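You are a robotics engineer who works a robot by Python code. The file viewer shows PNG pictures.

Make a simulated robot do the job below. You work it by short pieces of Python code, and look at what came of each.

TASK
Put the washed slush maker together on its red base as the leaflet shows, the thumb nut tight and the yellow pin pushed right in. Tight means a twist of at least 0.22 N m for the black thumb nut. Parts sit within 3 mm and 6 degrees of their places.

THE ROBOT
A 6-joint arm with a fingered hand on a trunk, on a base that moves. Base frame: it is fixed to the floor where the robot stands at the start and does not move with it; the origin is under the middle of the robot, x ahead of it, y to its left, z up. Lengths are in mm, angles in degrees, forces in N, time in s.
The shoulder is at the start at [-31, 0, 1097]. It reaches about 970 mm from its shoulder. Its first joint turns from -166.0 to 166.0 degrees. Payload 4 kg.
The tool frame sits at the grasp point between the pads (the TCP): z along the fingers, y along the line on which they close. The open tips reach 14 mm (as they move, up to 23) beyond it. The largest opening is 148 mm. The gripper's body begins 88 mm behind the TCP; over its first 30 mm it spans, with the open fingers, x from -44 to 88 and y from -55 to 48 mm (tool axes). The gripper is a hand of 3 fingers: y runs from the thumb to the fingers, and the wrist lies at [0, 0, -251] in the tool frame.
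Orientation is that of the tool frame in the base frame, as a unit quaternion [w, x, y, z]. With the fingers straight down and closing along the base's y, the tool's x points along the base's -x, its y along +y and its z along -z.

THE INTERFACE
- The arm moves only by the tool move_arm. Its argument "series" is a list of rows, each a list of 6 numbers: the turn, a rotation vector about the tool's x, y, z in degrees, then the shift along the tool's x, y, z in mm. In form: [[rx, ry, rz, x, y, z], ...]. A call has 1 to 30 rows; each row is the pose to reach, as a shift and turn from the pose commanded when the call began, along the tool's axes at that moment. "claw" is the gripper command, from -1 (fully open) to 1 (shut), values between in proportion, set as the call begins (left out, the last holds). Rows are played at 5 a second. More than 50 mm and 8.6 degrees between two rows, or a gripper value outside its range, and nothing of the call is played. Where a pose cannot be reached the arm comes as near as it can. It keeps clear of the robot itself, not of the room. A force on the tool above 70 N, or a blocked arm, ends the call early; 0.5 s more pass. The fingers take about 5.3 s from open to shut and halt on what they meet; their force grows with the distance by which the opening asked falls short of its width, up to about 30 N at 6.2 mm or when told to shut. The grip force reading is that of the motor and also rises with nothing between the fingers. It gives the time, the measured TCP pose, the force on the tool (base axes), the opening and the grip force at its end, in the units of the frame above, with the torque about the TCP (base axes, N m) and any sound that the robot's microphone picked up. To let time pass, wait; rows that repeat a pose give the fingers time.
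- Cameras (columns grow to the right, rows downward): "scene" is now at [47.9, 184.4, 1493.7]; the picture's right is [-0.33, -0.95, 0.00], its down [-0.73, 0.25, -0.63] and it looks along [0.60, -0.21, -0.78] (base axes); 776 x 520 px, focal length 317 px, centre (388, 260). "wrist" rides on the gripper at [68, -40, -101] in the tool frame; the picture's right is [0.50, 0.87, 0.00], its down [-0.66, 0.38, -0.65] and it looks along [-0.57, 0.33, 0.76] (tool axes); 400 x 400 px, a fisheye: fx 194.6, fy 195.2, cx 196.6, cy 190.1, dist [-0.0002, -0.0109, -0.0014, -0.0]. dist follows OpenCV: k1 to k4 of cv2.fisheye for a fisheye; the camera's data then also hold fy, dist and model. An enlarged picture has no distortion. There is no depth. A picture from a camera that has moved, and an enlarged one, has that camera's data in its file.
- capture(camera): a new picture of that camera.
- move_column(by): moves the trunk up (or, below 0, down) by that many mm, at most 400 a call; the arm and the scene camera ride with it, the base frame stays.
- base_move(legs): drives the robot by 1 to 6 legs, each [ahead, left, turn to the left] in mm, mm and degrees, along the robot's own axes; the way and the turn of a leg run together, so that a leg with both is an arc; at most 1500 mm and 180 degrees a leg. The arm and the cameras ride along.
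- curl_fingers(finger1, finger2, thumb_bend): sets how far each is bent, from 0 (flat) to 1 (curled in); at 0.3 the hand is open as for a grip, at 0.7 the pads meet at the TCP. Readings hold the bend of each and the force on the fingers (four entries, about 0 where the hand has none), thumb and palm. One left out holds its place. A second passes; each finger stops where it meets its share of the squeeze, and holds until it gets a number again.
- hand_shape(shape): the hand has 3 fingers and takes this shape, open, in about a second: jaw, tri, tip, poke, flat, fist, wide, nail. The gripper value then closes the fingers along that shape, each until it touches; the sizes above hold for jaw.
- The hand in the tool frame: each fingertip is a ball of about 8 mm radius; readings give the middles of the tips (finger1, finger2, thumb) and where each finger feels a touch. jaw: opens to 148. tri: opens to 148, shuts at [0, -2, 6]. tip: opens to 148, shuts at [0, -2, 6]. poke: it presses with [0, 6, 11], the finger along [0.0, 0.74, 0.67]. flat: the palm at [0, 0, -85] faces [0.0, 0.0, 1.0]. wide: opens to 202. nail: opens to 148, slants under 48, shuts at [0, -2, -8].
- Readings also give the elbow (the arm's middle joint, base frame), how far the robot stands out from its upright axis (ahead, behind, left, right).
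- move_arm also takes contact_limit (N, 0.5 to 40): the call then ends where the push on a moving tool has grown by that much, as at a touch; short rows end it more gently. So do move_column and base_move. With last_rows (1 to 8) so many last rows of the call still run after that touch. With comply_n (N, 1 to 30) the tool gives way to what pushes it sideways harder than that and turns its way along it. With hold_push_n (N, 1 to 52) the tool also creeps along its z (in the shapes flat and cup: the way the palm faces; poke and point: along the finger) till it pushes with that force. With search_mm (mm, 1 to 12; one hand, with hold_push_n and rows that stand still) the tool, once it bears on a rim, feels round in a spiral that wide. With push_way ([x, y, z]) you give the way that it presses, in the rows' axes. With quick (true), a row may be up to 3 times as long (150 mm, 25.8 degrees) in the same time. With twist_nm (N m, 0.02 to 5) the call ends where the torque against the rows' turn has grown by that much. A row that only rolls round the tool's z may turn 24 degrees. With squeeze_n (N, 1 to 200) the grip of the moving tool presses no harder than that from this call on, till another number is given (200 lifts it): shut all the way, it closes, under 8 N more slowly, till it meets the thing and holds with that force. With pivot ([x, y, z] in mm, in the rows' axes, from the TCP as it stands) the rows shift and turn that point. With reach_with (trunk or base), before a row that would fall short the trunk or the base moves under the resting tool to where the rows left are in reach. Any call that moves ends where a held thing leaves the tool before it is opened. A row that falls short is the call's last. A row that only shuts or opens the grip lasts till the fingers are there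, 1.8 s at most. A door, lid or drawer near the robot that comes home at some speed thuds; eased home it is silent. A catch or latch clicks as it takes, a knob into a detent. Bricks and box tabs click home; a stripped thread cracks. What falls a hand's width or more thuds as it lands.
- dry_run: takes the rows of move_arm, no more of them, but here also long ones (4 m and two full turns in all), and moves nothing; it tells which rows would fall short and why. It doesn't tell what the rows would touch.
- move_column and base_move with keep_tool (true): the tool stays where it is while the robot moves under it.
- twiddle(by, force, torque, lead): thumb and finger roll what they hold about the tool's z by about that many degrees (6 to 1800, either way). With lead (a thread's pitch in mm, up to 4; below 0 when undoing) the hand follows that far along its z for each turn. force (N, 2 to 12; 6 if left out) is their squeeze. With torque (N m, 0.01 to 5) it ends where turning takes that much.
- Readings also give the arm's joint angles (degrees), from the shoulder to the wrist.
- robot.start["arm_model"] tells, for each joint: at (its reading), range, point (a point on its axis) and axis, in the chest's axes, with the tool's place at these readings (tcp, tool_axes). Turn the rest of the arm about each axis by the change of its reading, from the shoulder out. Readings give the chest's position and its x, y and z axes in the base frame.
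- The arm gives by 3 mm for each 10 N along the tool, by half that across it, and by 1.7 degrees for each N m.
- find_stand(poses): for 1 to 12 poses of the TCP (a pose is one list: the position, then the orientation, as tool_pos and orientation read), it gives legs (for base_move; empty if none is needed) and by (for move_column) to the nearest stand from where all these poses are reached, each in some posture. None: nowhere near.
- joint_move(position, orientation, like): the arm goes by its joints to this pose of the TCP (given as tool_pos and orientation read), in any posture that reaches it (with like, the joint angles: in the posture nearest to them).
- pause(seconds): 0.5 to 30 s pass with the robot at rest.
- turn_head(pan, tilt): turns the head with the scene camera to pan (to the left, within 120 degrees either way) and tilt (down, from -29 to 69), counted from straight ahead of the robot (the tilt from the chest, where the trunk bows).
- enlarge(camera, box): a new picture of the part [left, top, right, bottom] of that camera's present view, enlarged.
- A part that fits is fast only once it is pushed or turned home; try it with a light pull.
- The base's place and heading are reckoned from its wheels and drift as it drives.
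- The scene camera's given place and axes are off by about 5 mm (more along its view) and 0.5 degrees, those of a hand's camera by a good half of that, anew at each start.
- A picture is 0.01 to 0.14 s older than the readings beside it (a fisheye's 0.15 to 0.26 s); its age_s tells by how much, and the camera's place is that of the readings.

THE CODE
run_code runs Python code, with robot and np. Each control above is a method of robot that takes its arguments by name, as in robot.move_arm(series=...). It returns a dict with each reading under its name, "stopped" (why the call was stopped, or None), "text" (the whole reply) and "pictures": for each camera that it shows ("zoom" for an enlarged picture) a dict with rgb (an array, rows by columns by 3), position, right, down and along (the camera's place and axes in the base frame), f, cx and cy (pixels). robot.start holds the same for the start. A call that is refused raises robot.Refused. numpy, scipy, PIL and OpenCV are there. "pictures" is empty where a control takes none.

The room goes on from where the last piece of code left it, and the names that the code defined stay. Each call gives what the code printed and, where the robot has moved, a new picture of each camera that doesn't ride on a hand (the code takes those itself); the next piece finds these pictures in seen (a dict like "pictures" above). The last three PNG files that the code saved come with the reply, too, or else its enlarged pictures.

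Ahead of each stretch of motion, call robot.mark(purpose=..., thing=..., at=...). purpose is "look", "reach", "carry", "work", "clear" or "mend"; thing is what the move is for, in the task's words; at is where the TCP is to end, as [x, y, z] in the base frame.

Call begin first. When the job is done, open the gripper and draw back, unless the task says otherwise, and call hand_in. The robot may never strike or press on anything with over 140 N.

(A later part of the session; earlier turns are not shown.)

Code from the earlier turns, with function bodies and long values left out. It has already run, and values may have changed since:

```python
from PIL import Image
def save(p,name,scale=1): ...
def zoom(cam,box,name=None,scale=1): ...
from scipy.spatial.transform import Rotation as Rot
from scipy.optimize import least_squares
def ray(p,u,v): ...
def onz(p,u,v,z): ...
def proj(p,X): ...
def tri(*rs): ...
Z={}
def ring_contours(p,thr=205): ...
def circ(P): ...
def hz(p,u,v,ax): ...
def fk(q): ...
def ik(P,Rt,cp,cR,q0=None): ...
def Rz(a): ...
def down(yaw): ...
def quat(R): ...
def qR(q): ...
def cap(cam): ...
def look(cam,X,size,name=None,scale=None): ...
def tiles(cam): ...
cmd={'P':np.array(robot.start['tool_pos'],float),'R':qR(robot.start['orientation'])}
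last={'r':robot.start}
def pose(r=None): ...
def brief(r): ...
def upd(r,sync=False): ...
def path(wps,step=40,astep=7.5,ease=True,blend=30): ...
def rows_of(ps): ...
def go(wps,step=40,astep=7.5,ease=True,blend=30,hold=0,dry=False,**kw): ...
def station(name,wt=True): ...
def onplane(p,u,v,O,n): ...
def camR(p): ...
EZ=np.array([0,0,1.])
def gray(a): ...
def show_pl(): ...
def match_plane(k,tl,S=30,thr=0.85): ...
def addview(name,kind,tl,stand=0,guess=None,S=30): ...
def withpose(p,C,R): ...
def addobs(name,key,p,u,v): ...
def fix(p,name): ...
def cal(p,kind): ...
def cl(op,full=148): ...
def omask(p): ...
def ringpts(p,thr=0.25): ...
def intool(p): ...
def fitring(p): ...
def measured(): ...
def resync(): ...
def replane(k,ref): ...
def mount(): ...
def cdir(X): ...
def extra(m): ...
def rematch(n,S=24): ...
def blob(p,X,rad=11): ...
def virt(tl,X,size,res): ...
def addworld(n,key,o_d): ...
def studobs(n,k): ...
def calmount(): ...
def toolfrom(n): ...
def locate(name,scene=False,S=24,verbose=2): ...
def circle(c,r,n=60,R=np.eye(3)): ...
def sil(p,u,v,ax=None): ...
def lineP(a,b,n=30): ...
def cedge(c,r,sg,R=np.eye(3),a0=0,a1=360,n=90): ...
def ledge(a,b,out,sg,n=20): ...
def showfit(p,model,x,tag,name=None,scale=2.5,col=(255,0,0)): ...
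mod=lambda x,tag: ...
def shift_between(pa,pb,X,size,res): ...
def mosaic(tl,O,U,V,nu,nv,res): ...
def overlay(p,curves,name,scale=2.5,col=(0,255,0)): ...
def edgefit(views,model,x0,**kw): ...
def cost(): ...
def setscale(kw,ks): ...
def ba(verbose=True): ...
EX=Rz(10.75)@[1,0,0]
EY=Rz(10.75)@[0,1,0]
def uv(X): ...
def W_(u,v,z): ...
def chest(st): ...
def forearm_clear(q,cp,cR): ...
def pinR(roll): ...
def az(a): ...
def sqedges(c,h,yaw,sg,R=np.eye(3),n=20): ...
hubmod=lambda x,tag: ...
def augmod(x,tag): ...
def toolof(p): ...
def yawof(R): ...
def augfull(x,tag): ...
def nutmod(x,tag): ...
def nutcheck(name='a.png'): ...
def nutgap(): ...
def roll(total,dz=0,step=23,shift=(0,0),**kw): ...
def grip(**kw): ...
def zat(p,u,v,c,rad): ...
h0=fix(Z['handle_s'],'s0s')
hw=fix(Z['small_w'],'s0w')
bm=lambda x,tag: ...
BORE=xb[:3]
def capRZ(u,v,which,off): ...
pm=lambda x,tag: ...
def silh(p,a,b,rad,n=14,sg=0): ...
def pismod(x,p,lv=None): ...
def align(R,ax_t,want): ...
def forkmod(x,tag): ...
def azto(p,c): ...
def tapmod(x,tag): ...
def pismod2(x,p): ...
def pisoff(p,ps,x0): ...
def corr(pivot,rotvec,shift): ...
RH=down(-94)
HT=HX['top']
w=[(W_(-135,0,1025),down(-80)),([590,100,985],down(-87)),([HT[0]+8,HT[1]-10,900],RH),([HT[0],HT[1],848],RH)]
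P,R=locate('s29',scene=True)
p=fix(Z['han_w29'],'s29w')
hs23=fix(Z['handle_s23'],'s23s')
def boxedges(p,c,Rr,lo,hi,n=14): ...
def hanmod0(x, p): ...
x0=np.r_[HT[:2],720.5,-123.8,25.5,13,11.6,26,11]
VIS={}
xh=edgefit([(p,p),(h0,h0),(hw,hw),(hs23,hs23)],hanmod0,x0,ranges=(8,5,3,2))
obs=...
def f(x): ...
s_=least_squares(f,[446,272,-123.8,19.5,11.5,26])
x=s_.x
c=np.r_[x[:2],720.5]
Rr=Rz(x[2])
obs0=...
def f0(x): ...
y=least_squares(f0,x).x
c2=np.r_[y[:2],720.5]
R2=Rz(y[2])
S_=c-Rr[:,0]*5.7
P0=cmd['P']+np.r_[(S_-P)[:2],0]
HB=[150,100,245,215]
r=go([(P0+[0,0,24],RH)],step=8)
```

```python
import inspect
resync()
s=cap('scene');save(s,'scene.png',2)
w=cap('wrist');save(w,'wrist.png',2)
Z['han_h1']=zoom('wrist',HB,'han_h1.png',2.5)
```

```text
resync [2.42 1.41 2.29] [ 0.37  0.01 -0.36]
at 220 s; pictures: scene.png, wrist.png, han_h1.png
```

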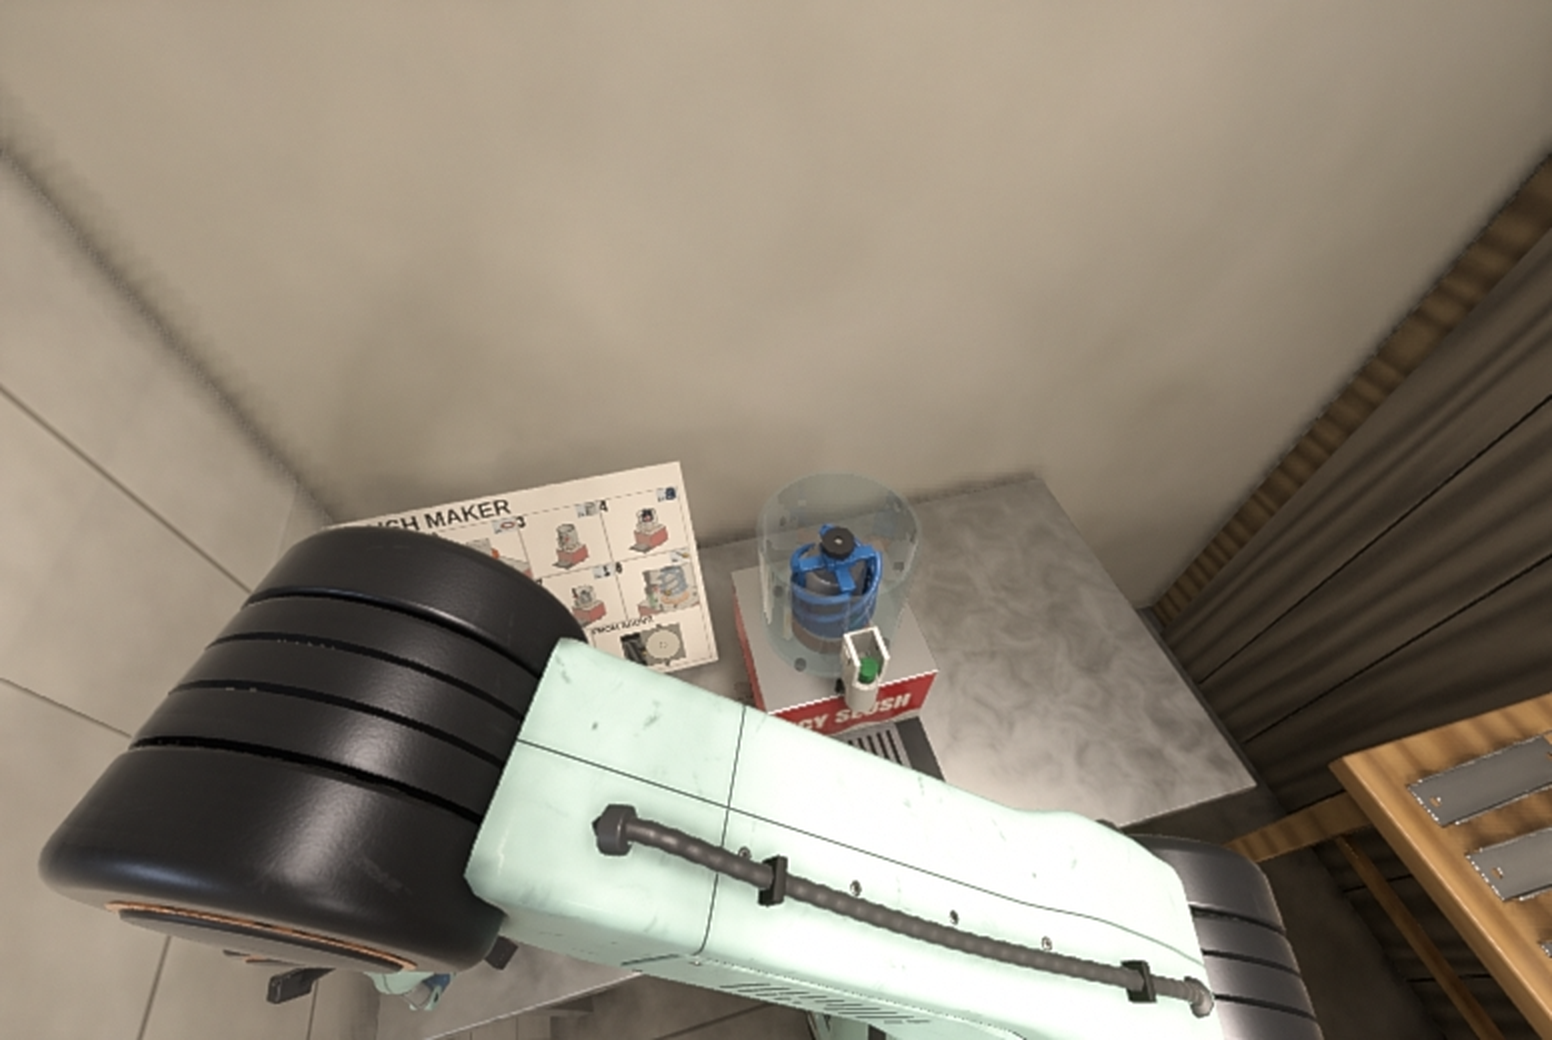

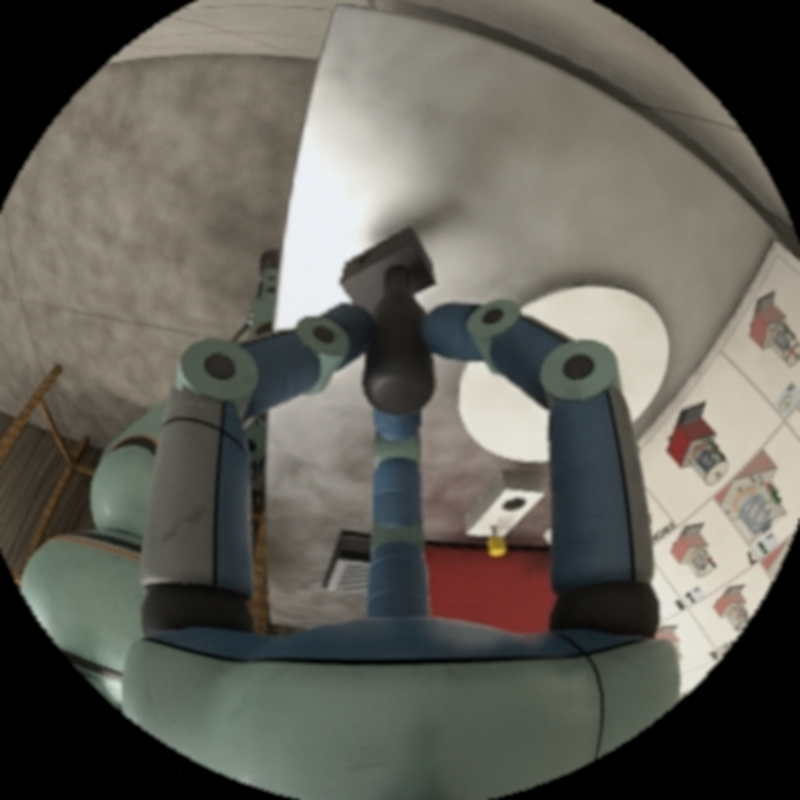

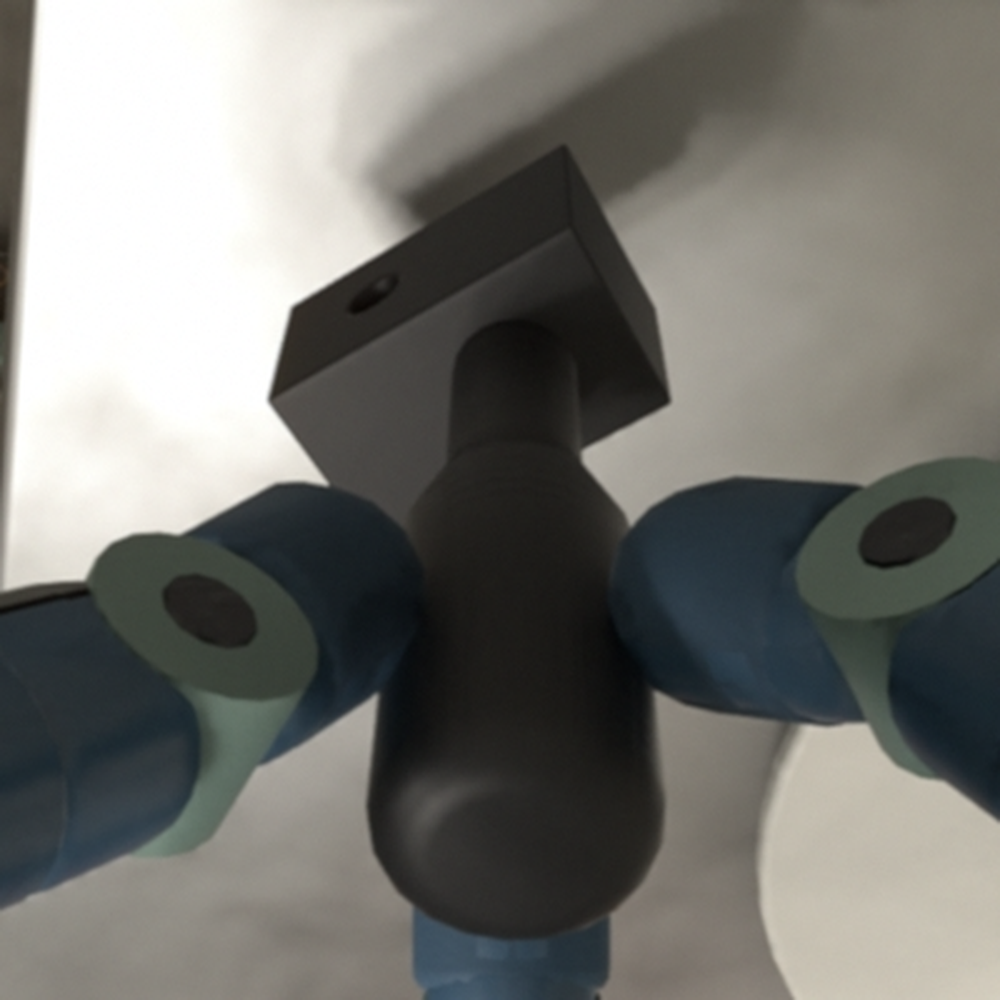

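```python
def hanpose(x): return np.array(x[:3]),Rot.from_rotvec(np.radians([x[4],x[5],0])).as_matrix()@Rz(x[3])
def hanmod(x,p,grip_=True):
    c,Rr=hanpose(x);es=boxedges(p,c,Rr,[-13.9,-11.65,0],[25.3,11.65,25.6])
    v=VIS.setdefault(id(p),[e[1] for e in es])
    return [e[0] for e,f in zip(es,v) if f]+(silh(p,c+Rr@[0,0,78],c+Rr@[0,0,98],11.25,sg=0) if grip_ else [])
p=cal(Z['han_h1'],'wrist');Pt,Rt=toolof(p);print(Pt,yawof(Rt))
obs={(25.3,-11.65,25.6):(270,400),(-13.9,-11.65,25.6):(571,229),(-13.9,11.65,25.6):(670,402),(25.3,-11.65,0):(293,305),(-13.9,-11.65,0):(565,144),(-13.9,11.65,0):(657,308)}
def f(x):
    c,Rr=hanpose(x);return (proj(p,c+np.array(list(obs))@Rr.T)-np.array(list(obs.values()))/2.5).ravel()
s_=least_squares(f,[*(Pt-[0,0,89.5]),-124.3,0,0]);print(s_.x,s_.fun)
c,Rr=hanpose(s_.x);print('foot in tool',Rt.T@(c-Pt),'grip pt in tool',Rt.T@(c+Rr@[0,0,83.5]-Pt))
def f2(x):
    c,Rr=hanpose(x);g=Rt.T@(c+Rr@[0,0,83.5]-Pt)
    return np.r_[f(x),(g-[0,0,6])*[.5,.5,.3]]
s_=least_squares(f2,s_.x);print(s_.x,s_.fun)
c,Rr=hanpose(s_.x);print('foot in tool',Rt.T@(c-Pt),'grip pt in tool',Rt.T@(c+Rr@[0,0,83.5]-Pt), 'axis',Rt.T@Rr[:,2])
x0=s_.x
showfit(p,hanmod,x0,p,'a.png')
print(last['r']['fingertips'])
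```

```text
[450.14 275.85 833.08] -94.43066008019515
[ 451.5   276.26  744.63 -123.61    0.83   -0.69] [-0.16  0.21  0.05 -0.4  -0.02  0.44  0.42  0.11  0.34 -0.09 -0.65 -0.25]
foot in tool [-0.12  1.42 88.45] grip pt in tool [-0.8   0.42  4.96]
[ 451.5   276.25  744.64 -123.61    0.77   -0.72] [-0.17  0.16  0.06 -0.49 -0.01  0.4   0.42  0.16  0.34 -0.06 -0.65 -0.2  -0.36  0.19 -0.31]
foot in tool [-0.14  1.43 88.45] grip pt in tool [-0.72  0.38  4.95] axis [-0.01 -0.01 -1.  ]
[[16.1, 9.0, 4.6], [-14.1, 9.3, 5.5], [0.0, -17.3, 5.7]]
at 220 s; pictures: a.png
```

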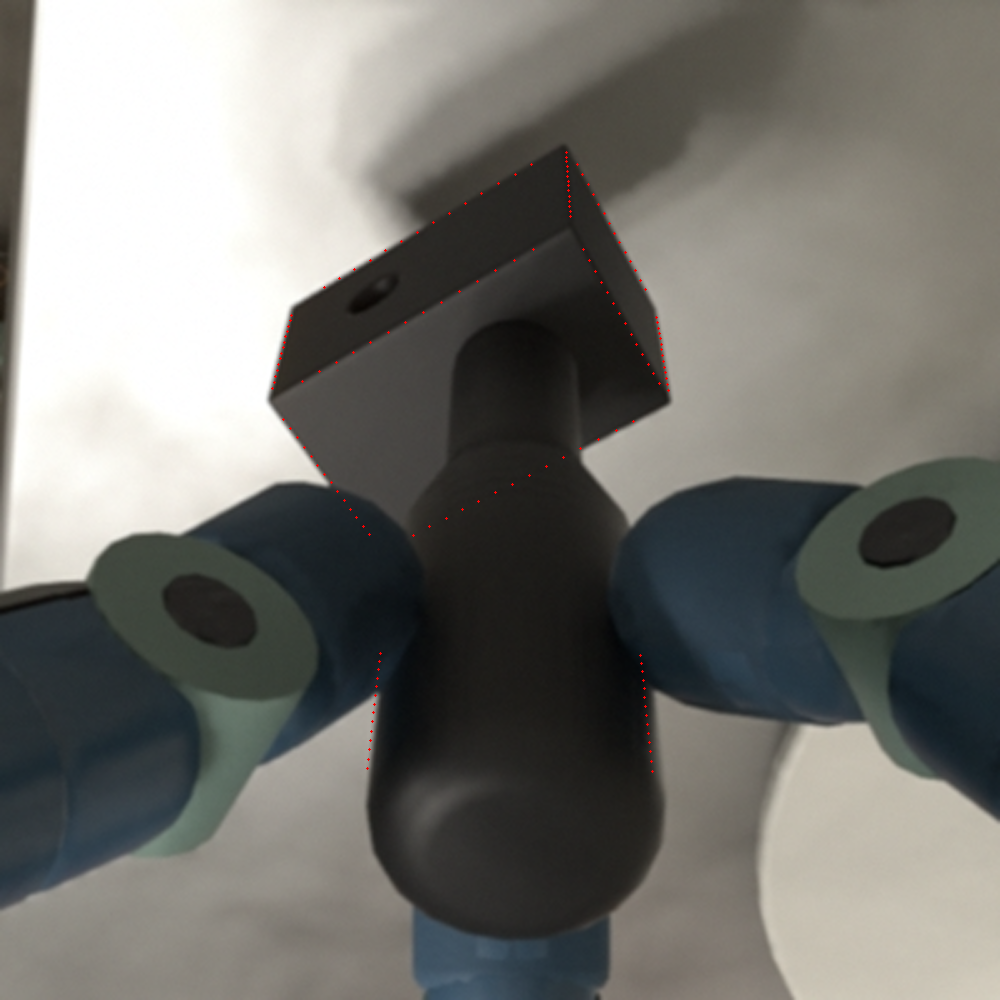

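```python
HREL=Rt.T@Rr;HFOOT=Rt.T@(c-Pt)
RHP=Rz(10.9)@HREL.T;print(yawof(RHP),RHP[:,2])
foot=W_(-117,-0.8,996);PH=foot-RHP@HFOOT;print(PH)
wps=[([470,255,900],down(-82)),([560,110,1040],down(-30)),([615,-50,1100],down(20)),(PH,RHP)]
for P,R in path(wps): print(P,uv(P),round(yawof(R)),round(np.linalg.norm(P[:2]-[361,-219])))
go(wps,dry=True);print(last['r']['joint angles'])
```

```text
40.07620729183294 [ 0.01 -0.01 -1.  ]
[ 637.89 -138.7  1084.45]
[453.8  272.02 847.73] [-221.76  436.41  847.73] -92 500
[462.19 263.18 874.76] [-215.16  426.16  874.76] -87 493
[474.01 248.07 904.81] [-206.37  409.11  904.81] -80 481
[486.72 228.06 926.02] [-197.61  387.07  926.02] -72 464
[499.57 207.36 946.  ] [-188.85  364.35  946.  ] -65 448
[512.41 186.67 965.98] [-180.09  341.62  965.98] -57 433
[525.26 165.97 985.96] [-171.33  318.89  985.96] -50 419
[ 538.1   145.28 1005.94] [-162.57  296.17 1005.94] -43 405
[ 550.94  124.58 1025.89] [-153.83  273.43 1025.89] -35 393
[ 562.04  102.75 1041.76] [-146.98  249.92 1041.76] -28 379
[ 570.57   79.24 1051.53] [-142.99  225.23 1051.53] -20 365
[ 578.74   55.49 1060.44] [-139.4   200.38 1060.44] -13 350
[ 586.9    31.75 1069.35] [-135.81  175.52 1069.35] -6 337
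[ 595.06    8.   1078.25] [-132.22  150.67 1078.25] 2 326
[ 603.23  -15.75 1087.16] [-128.63  125.82 1087.16] 9 316
[ 611.4   -39.85 1095.49] [-125.09  100.61 1095.49] 17 308
[ 619.72  -68.43 1096.54] [-122.25   70.98 1096.54] 24 299
[ 628.17 -101.03 1091.06] [-120.03   37.38 1091.06] 32 292
[ 634.51 -125.6  1086.75] [-118.38   12.06 1086.75] 37 289
[ 637.89 -138.7  1084.45] [-117.51   -1.44 1084.45] 40 288
20 every row is in reach
fingertips at the last pose, as now bent (base frame): [[620.0, -141.0, 1080.0], [643.0, -122.0, 1079.0], [649.0, -151.0, 1079.0]]
[-64.0, 48.8, 0.0, 102.8, -7.8, 26.4, 90.7]
at 220 s; pictures: scene
```

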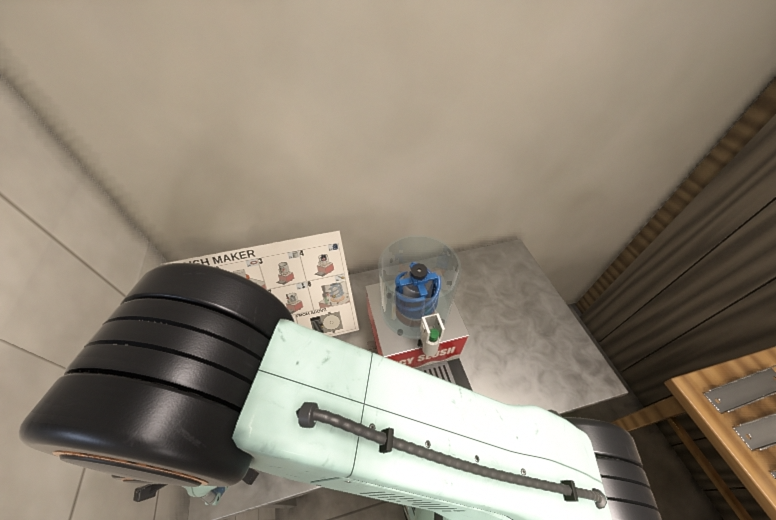

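```python
robot.mark(purpose='carry',thing='black tap handle',at=[644,-137,1048])
r=go(wps,hold=2)
s=cap('scene');w=cap('wrist');save(w,'wrist.png',2)
Z['han_h2']=zoom('wrist',[145,85,255,215],'a.png',2.5)
Z['han_s2']=look('scene',W_(-111,0,1000),130,'b.png',1.5)
```

```text
stopped: None | time: 224.5 | tool_pos: [637.4, -137.9, 1083.8] | force: [0.0, -0.1, -0.7] | torque: [0.02, 0.01, -0.01] | opening: 19.0 | grip_force: 5.1 | finger forces: [3.0, 4.3, 0.1, 0.1, 4.1, 0.0] | fingertips: [[16.1, 9.0, 4.6], [-15.3, 8.2, 6.1], [0.0, -17.3, 5.7]] | joint angles: [-1.7, -8.7, 0.0, 138.0, -1.0, 46.0, -112.4] | chest position: [332.0, -227.1, 1169.9]
   > mean force: [0.07, 0.26, -0.3]
   > touch: [[10.2, 5.8, 5.4], [-9.8, 4.9, 6.0], [0.3, -11.4, 5.6]]
   > joints allow a turn about the tool's z of: [280.0, -60.0]
   err [-0.49  0.8  -0.65] [-0.16 -0.    0.05]
at 225 s; pictures: scene, wrist.png, a.png, b.png
```

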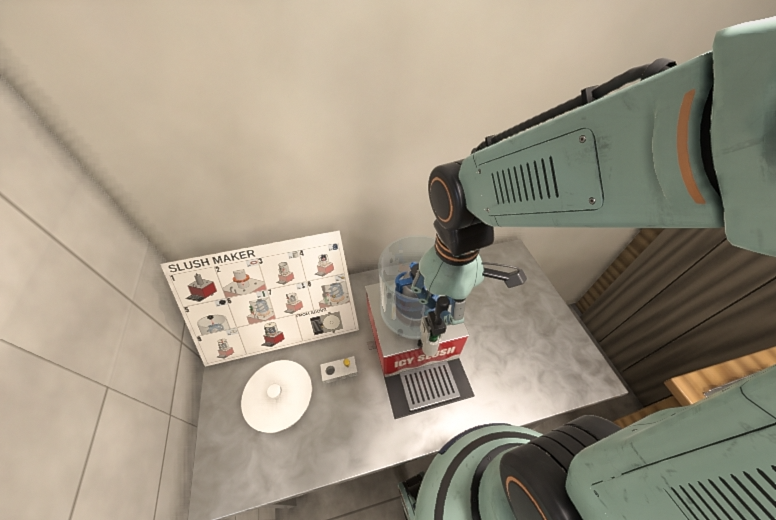

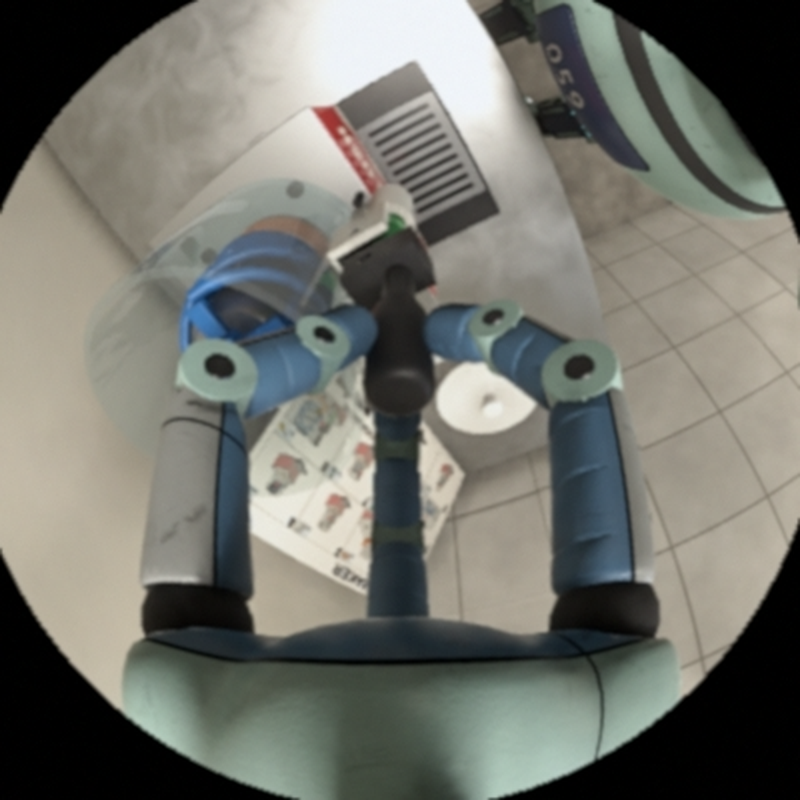

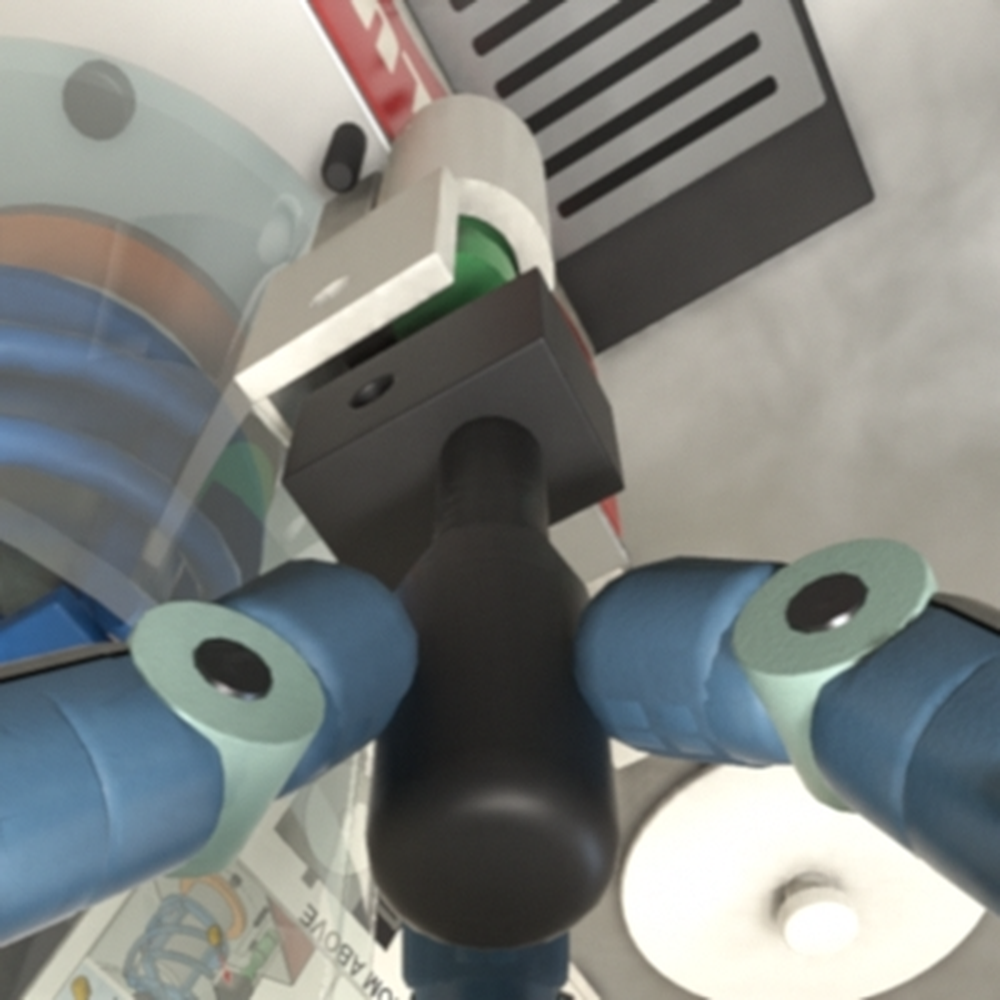

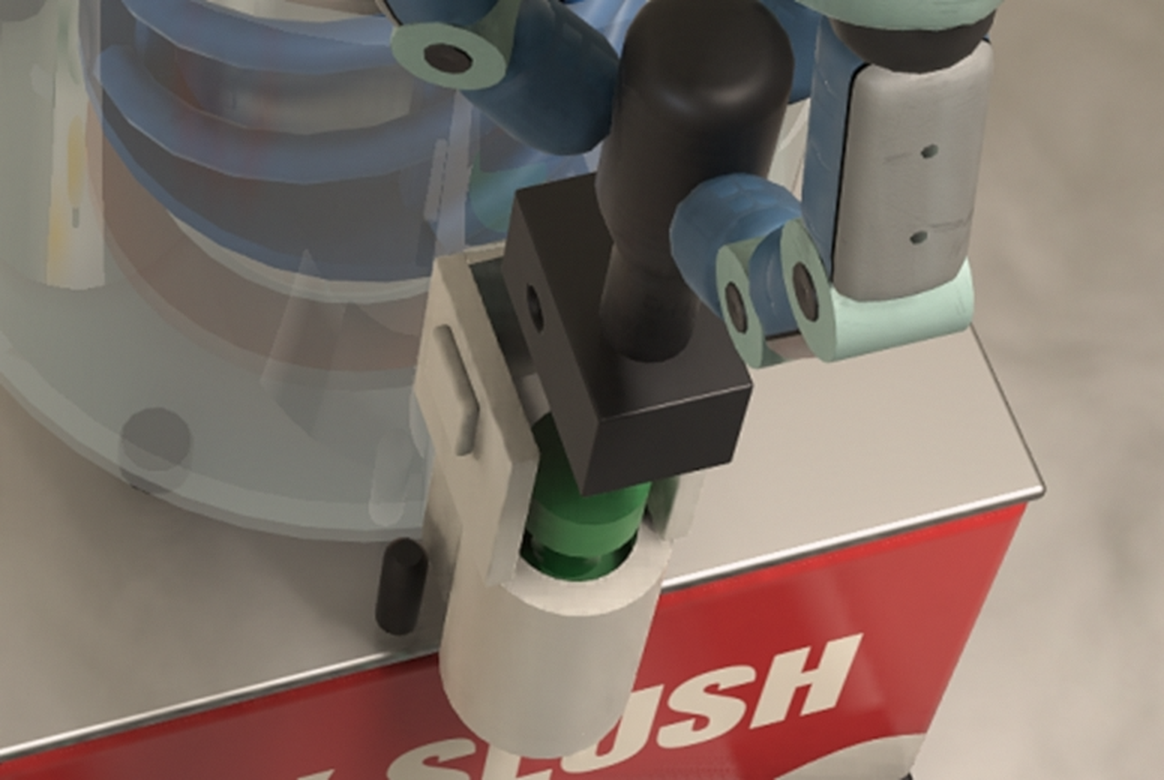

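```python
Pv,Rv=locate('s30',scene=True,verbose=False)
pw=fix(Z['han_h2'],'s30w');ps=fix(Z['han_s2'],'s30s')
ow={(25.3,-11.65,25.6):(285,480),(-13.9,-11.65,25.6):(542,338),(-13.9,11.65,25.6):(624,486),(25.3,-11.65,0):(303,399),(-13.9,-11.65,0):(537,267),(-13.9,11.65,0):(612,406)}
os_={(25.3,11.65,25.6):(517,189),(-13.9,11.65,25.6):(600,420),(-13.9,-11.65,25.6):(752,386),(-13.9,-11.65,0):(731,462),(-13.9,11.65,0):(582,494),(25.3,11.65,0):(502,266)}
def f(x):
    c,Rr=hanpose(x);return np.r_[(proj(pw,c+np.array(list(ow))@Rr.T)-np.array(list(ow.values()))/2.5).ravel(),(proj(ps,c+np.array(list(os_))@Rr.T)-np.array(list(os_.values()))/1.5).ravel()]
s_=least_squares(f,[*foot,10.9,0,0]);print(s_.x,uv(s_.x[:3]),s_.fun)
xh=edgefit([(pw,pw),(ps,ps)],lambda x,p:hanmod(x,p,False),s_.x,ranges=(3,2));print(uv(xh[:3]))
xf=edgefit([(pw,pw),(ps,ps)],forkmod,[*BORE[:2],984.8,10.9],ranges=(3,2),prior=[1,1,.5,1]);print(uv(xf[:3]))
for p,n,sc in((pw,'a.png',2.5),(ps,'b.png',1.5)): overlay(p,[e[0] for e in hanmod(xh,p)+forkmod(xf,p)],n,sc,(255,0,0))
```

```text
s30w {'leaf': 59, 'front': 0, 'grill': 16}
s30s {'leaf': 109, 'front': 24, 'grill': 18}
[False, False, False, False]
[False, False, False, False]
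tool by vision [ 637.59 -138.09 1083.43] -cmd [-0.29  0.61 -1.03] [-0.24  0.14  0.07]
[ 637.76 -138.52  995.65    9.61   -0.25   -0.62] [-117.6    -1.24  995.65] [-1.83  0.92  0.4   0.1  -0.22  1.56 -1.41  1.19 -0.53  0.23 -1.32  1.24  0.78 -0.08  0.54  0.67  0.24  0.28 -1.    0.14  0.56  1.37  1.    1.67]
fit [ 637.72 -138.28  995.08    9.81   -0.31   -0.42] n 218 med px 0.44
[-117.59   -0.99  995.08]
fit [ 643.95 -137.07  984.97   11.05] n 148 med px 0.5
[-111.25   -0.97  984.97]
at 225 s; pictures: a.png, b.png
```

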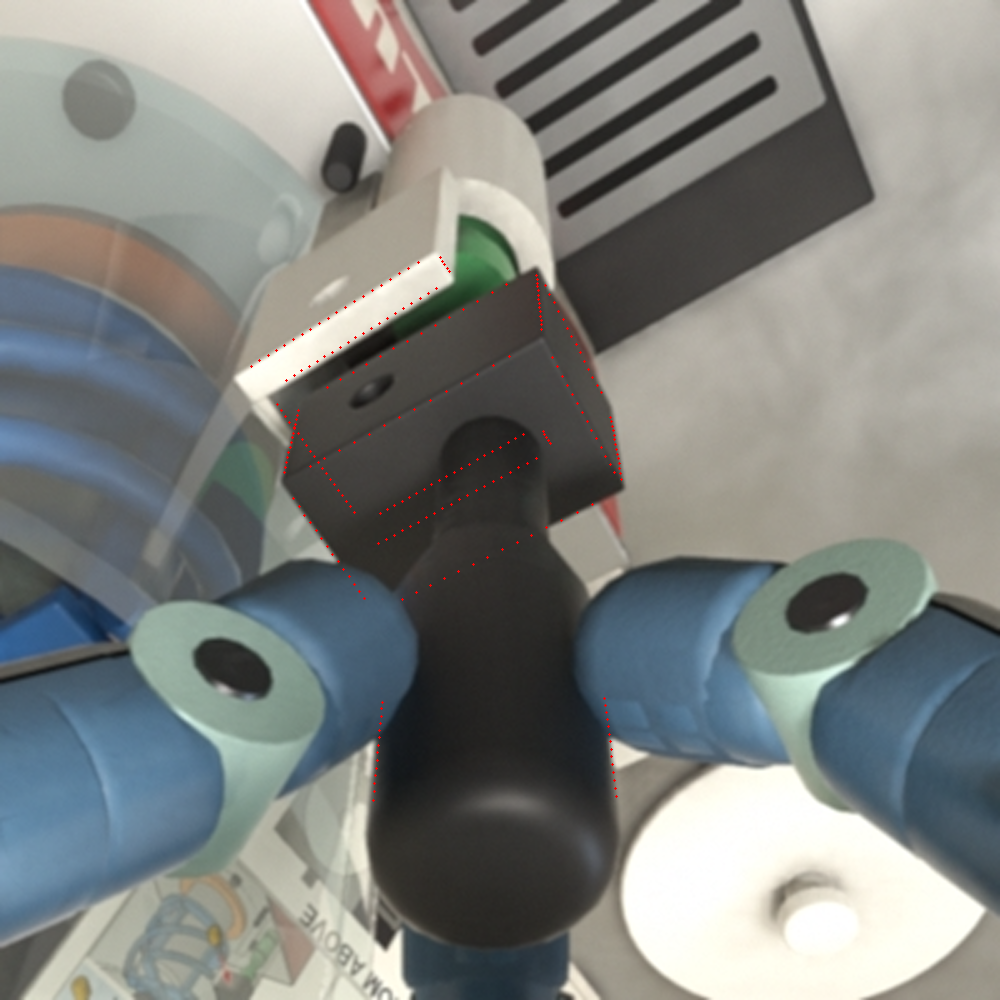

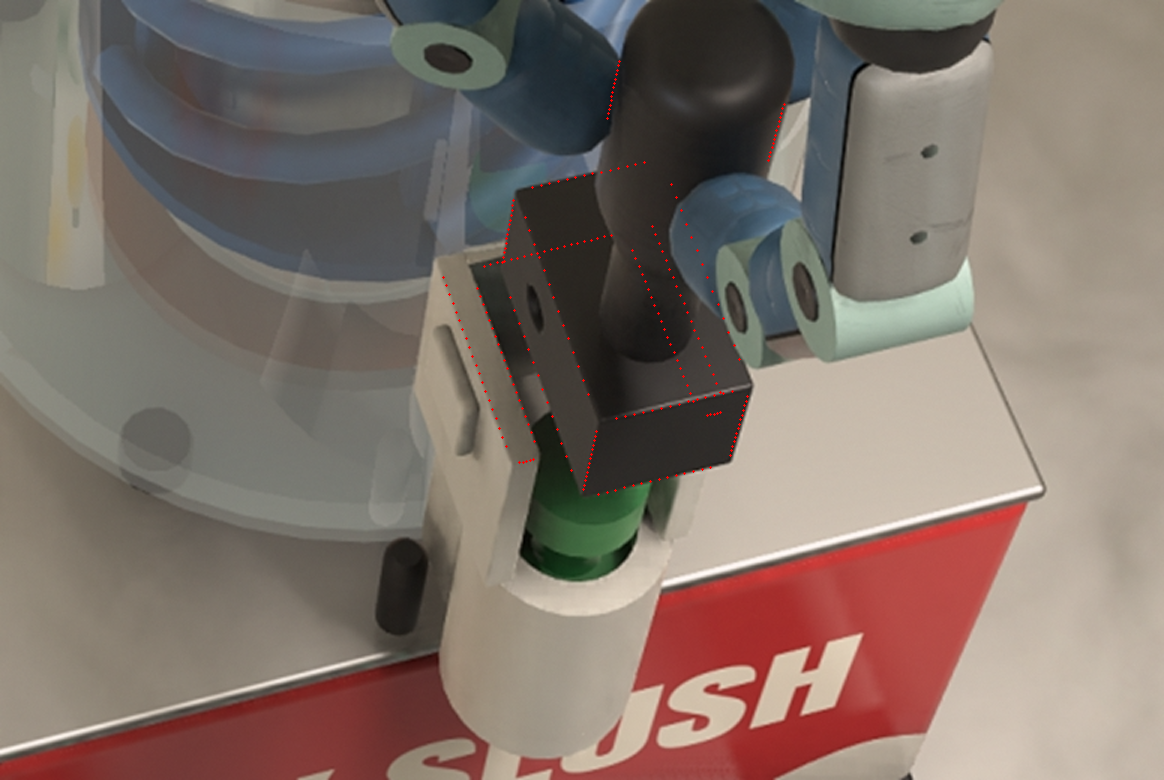

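```python
c=xh[:3];rv=[0.31,0.42,1.2]
P1,R1=corr(c,rv,W_(-114.5,-0.95,985)-c)
P2,R2=corr(c,rv,W_(-112.6,-0.95,961.5)-c)
r=go([(P1,R1),(P2,R2)],step=5,blend=4,contact_limit=3,hold=2)
s=cap('scene');w=cap('wrist')
Z['han_h3']=zoom('wrist',[155,95,235,175],'a.png',2.5)
Z['han_s3']=look('scene',W_(-108,0,975),100,'b.png',1.5)
```

```text
stopped: None | time: 227.0 | tool_pos: [642.6, -139.4, 1050.7] | force: [-1.2, 0.0, -0.9] | torque: [0.02, 0.01, -0.02] | opening: 18.8 | grip_force: 5.1 | finger forces: [3.6, 4.4, 0.0, 0.1, 4.3, 0.1] | fingertips: [[15.8, 9.7, 6.1], [-13.6, 9.1, 6.5], [0.0, -17.3, 5.7]] | joint angles: [-0.6, -3.6, 0.0, 139.5, 0.0, 39.8, -115.2] | chest position: [332.1, -227.1, 1169.9]
   > mean force: [-0.08, 0.27, -0.68]
   > touch: [[10.9, 6.1, 5.8], [-9.2, 5.4, 5.9], [0.3, -11.3, 6.6]]
   > joints allow a turn about the tool's z of: [280.0, -50.0]
   err [-0.86 -1.2  -0.16] [ 0.09  0.03 -0.17]
at 227 s; pictures: scene, a.png, b.png
```

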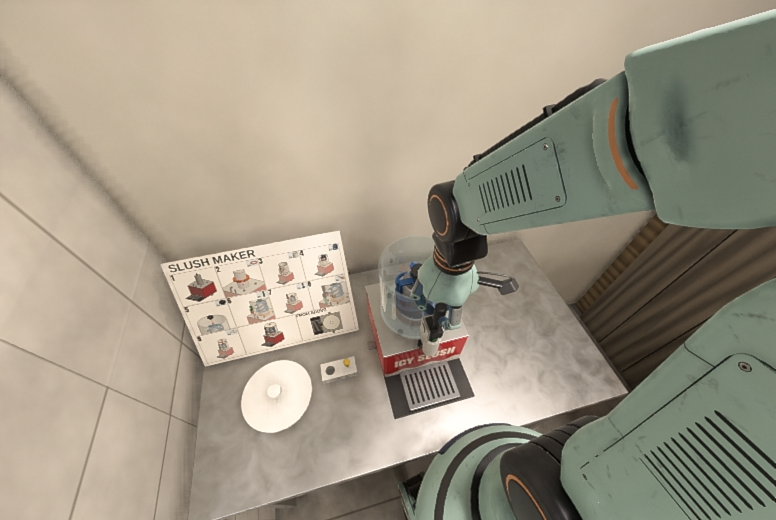

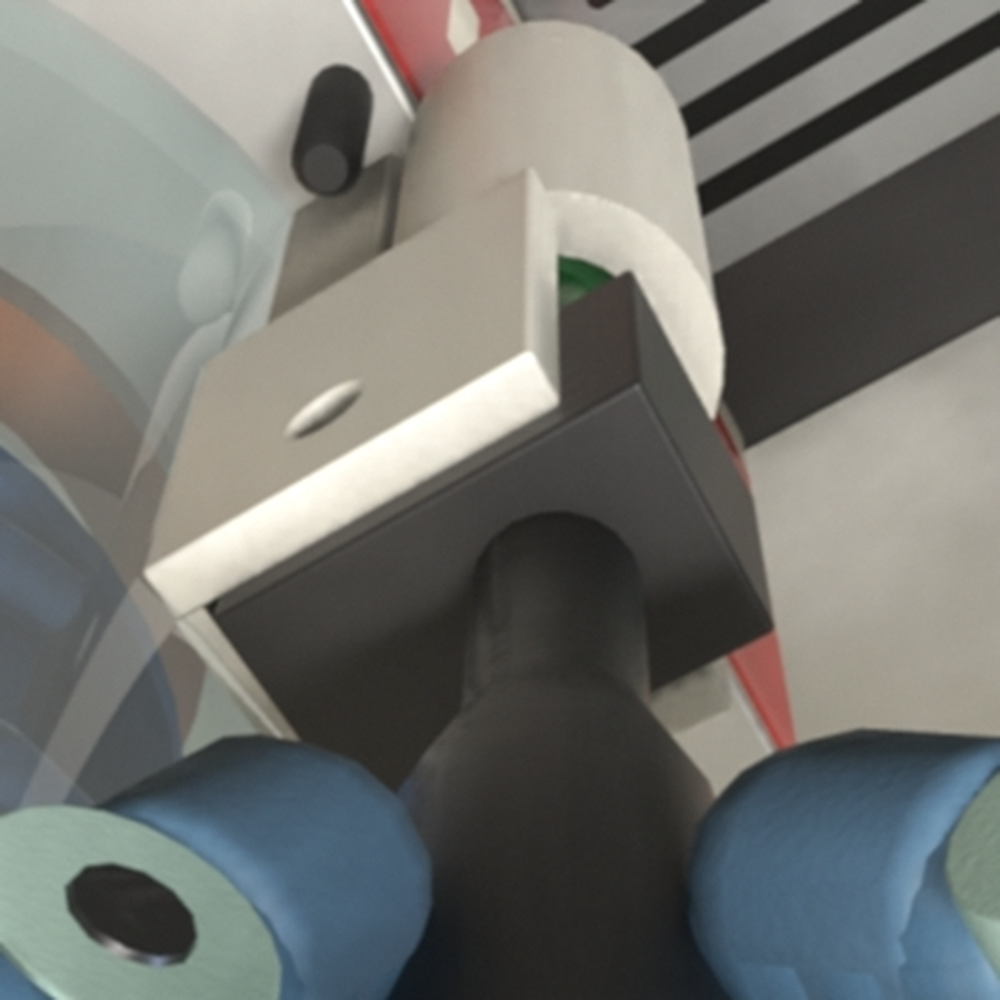

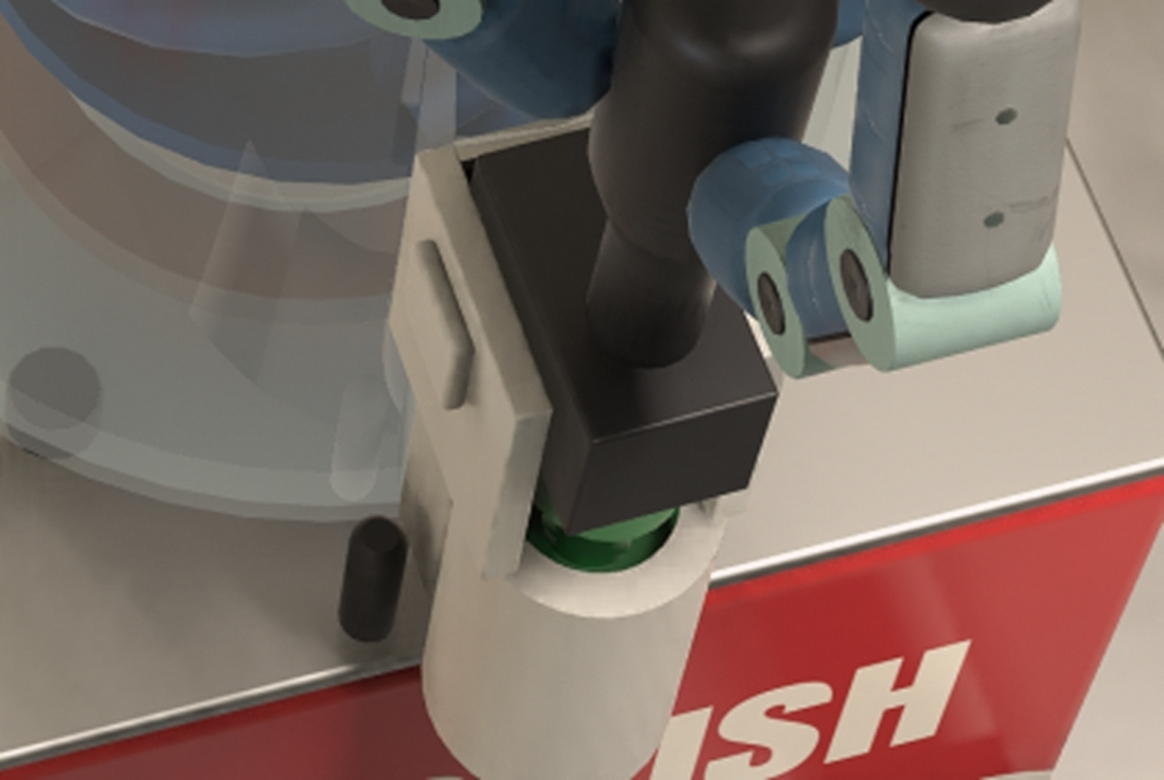

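```python
Pv,Rv=locate('s31',scene=True,verbose=False)
pw2,ps2=fix(Z['han_h2'],'s30w'),fix(Z['han_s2'],'s30s');xh2=edgefit([(pw2,pw2),(ps2,ps2)],lambda x,p:hanmod(x,p,False),xh,ranges=(2,))
# hole in the handle
c2,R2_=hanpose(xh2)
RY=np.array([[1,0,0],[0,0,-1],[0,1,0.]])
for p,sd,n,sc in((pw2,-1,'c.png',2.5),(ps2,1,'d.png',1.5)):
    m=lambda x,t:[cedge(c2+R2_@[x[0],sd*11.65,x[1]],x[2],0,R2_@RY)]
    edgefit([(p,p)],m,[12.3,12,3.6],ranges=(3,2))
p1=cal(Z['han_h1'],'wrist');c1,R1_=hanpose(x0);m=lambda x,t:[cedge(c1+R1_@[x[0],-11.65,x[1]],x[2],0,R1_@RY)];edgefit([(p1,p1)],m,[12.3,12,3.6],ranges=(3,2))
pw=fix(Z['han_h3'],'s31w');ps=fix(Z['han_s3'],'s31s')
ow={(25.3,-11.65,25.6):(217,615),(-13.9,-11.65,25.6):(640,385),(-13.9,11.65,25.6):(775,630),(-13.9,-11.65,0):(630,269)}
os_={(25.3,11.65,25.6):(474,159),(-13.9,11.65,25.6):(594,443),(-13.9,-11.65,25.6):(777,394),(-13.9,-11.65,0):(747,488),(-13.9,11.65,0):(570,535)}
def f(x):
    c,Rr=hanpose(x);return np.r_[(proj(pw,c+np.array(list(ow))@Rr.T)-np.array(list(ow.values()))/2.5).ravel(),(proj(ps,c+np.array(list(os_))@Rr.T)-np.array(list(os_.values()))/1.5).ravel()]
s_=least_squares(f,[*W_(-112.6,-1,961.5),11,0,0]);print(s_.x,uv(s_.x[:3]),s_.fun)
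xh=s_.x
fw={(-7.9,-17.65,0):(531,351),(-7.9,-13.1,0):(558,401),(28.7,-17.65,0):(143,572),(28.7,-13.1,0):(177,619)}
fs={(-7.9,17.65,0):(516,419),(-7.9,13.1,0):(552,410),(28.7,17.65,0):(420,153)}
def g(x):
    c=np.array(x[:3]);Rr=Rz(x[3]);return np.r_[(proj(pw,c+np.array(list(fw))@Rr.T)-np.array(list(fw.values()))/2.5).ravel(),(proj(ps,c+np.array(list(fs))@Rr.T)-np.array(list(fs.values()))/1.5).ravel()]
s2=least_squares(g,xf);print(s2.x,uv(s2.x[:3]),s2.fun);xf=s2.x
cf=np.array(xf[:3]);Rf=Rz(xf[3])
m=lambda x,t:[cedge(cf+Rf@[x[0],-17.65,x[1]],x[2],0,Rf@RY)]
print(Rf.T@(onplane(pw,324/2.5,409/2.5,cf+Rf@[0,-17.65,0],Rf[:,1])-cf))
xo=edgefit([(pw,pw)],m,[12.7,-13.2,3.8],ranges=(3,2))
c,Rr=hanpose(xh);print('foot in fork',Rf.T@(c-cf),'hole in fork',Rf.T@(c+Rr@[12.3,0,12]-cf))
overlay(pw,[e[0] for e in hanmod(xh,pw)+forkmod(xf,pw)+m(xo,0)],'a.png',2.5,(255,0,0));overlay(ps,[e[0] for e in hanmod(xh,ps)+forkmod(xf,ps)],'b.png',1.5,(255,0,0))
```

```text
s31w {'leaf': 56, 'front': 0, 'grill': 15}
s31s {'leaf': 109, 'front': 24, 'grill': 18}
[False, False, False, False]
[False, False, False, False]
tool by vision [ 644.18 -138.91 1050.94] -cmd [ 0.73 -0.71  0.07] [ 0.02  0.   -0.17]
fit [ 637.72 -138.32  994.98    9.84   -0.33   -0.44] n 213 med px 0.3
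fit [11.96 11.75  3.46] n 77 med px 0.16
fit [11.87 12.59  3.63] n 90 med px 0.22
fit [12.2  11.52  3.46] n 82 med px 0.2
[ 643.48 -137.38  962.63   11.87    0.49    0.65] [-111.77   -1.19  962.63] [ 0.29  3.3  -1.56  0.17 -0.99 -0.6  -0.17  0.03  3.14 -0.61 -1.19 -0.08 -0.17  0.18  0.74  1.45 -0.58  1.92]
[ 644.1  -136.96  985.2    11.03] [-111.08   -0.89  985.2 ] [-0.23  0.21  0.54  0.5   0.33  0.02 -0.25 -1.13  0.42 -0.16  0.57 -0.23 -1.16 -0.05]
[ 12.17 -17.65 -13.47]
fit [ 12.8  -14.39   3.09] n 78 med px 0.42
foot in fork [ -0.69  -0.3  -22.57] hole in fork [ 11.72  -0.24 -10.69]
at 227 s; pictures: a.png, b.png
```

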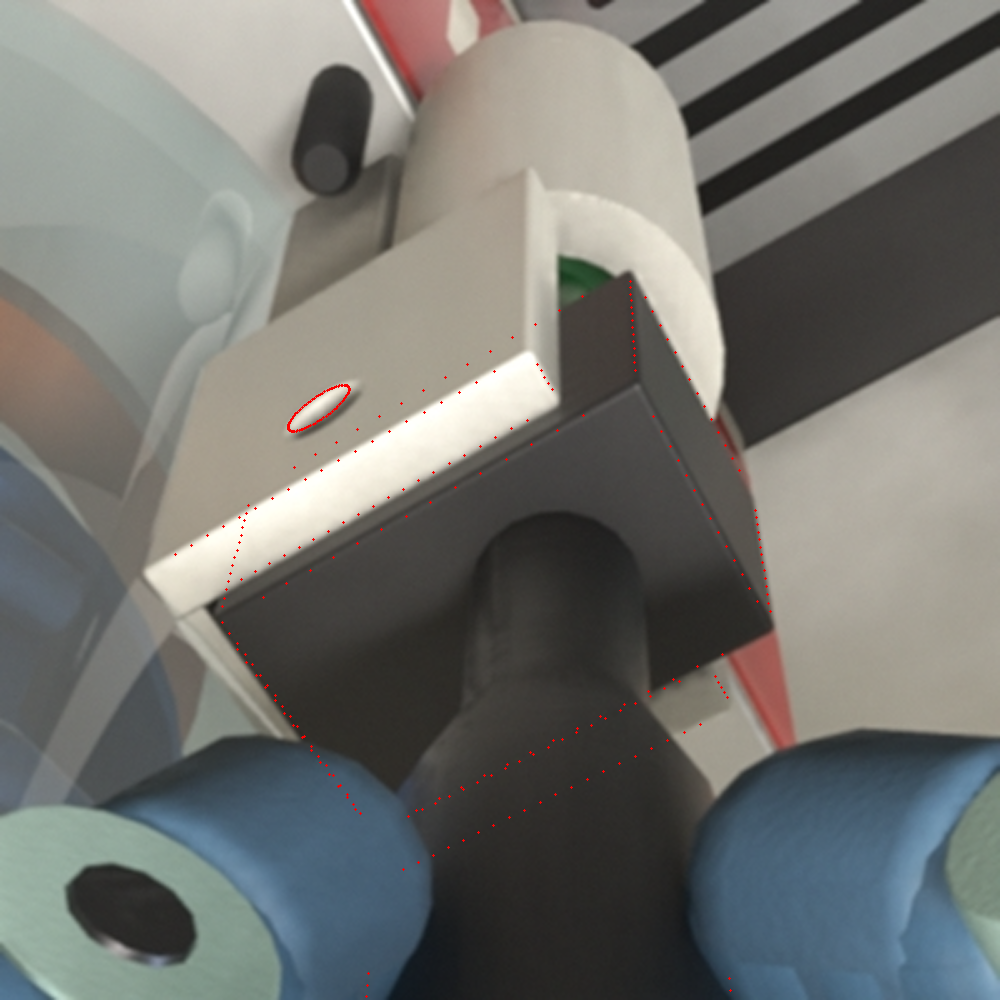

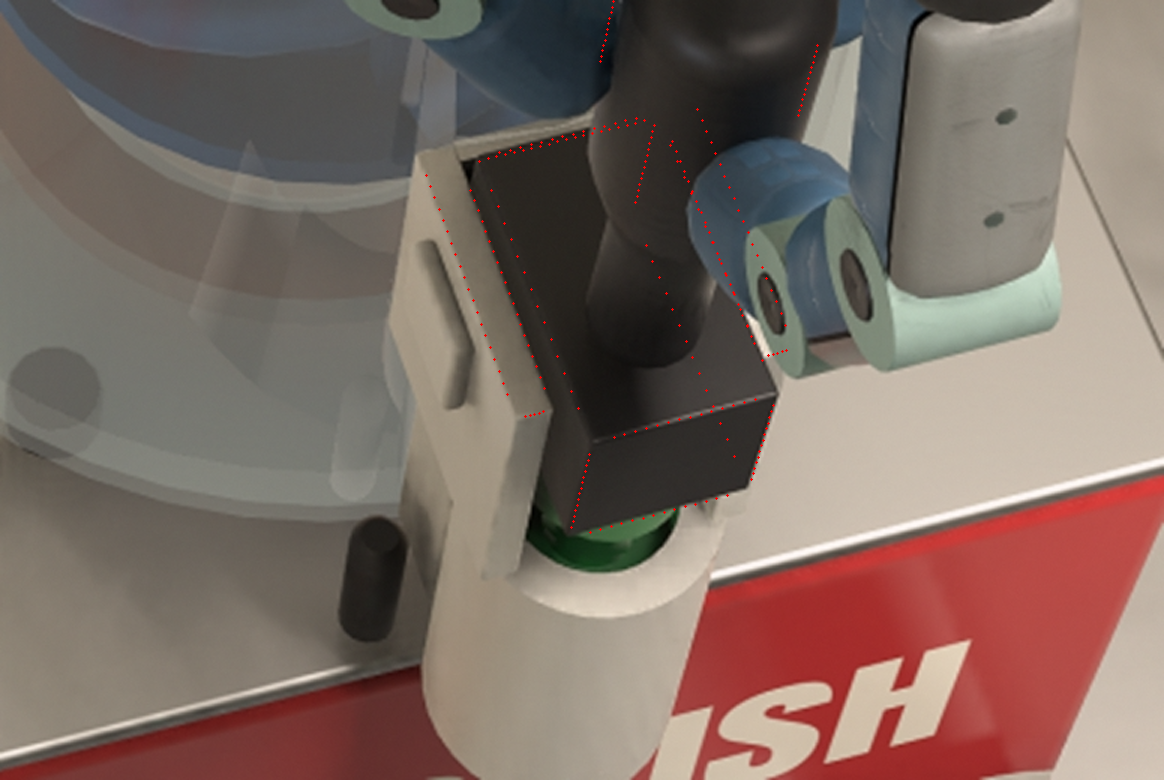

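```python
c=xh[:3];rv=[-0.2,-0.3,-0.5]
P1,R1=corr(c,rv,0.8*EX+0.2*EY-1.5*EZ)
P2,R2=corr(c,rv,0.8*EX+0.2*EY-4.5*EZ)
r=go([(P1,R1),(P2,R2)],step=1,blend=.5,ease=False,contact_limit=2.5,hold=3)
s=cap('scene');w=cap('wrist')
Z['han_h4']=zoom('wrist',[155,95,235,175],'a.png',2.5)
Z['han_s4']=look('scene',W_(-108,0,975),100,'b.png',1.5)
```

```text
stopped: None | time: 228.8 | tool_pos: [644.6, -136.2, 1047.8] | force: [0.2, 0.2, 1.1] | torque: [0.01, 0.01, 0.0] | opening: 19.0 | grip_force: 5.1 | finger forces: [4.3, 5.4, 0.1, 0.1, 4.8, 0.1] | fingertips: [[16.0, 8.2, 5.3], [-14.1, 8.0, 6.7], [0.0, -17.3, 5.7]] | joint angles: [-1.1, -2.8, 0.0, 139.5, -0.8, 39.1, -114.0] | chest position: [332.0, -227.0, 1169.9]
   > mean force: [-0.17, 0.38, 0.84]
   > touch: [[10.0, 6.3, 5.5], [-10.3, 4.4, 5.8], [-0.1, -10.6, 5.8]]
   > joints allow a turn about the tool's z of: [280.0, -60.0]
   err [0.86 1.35 1.43] [-0.07  0.32  0.19]
at 229 s; pictures: scene, a.png, b.png
```

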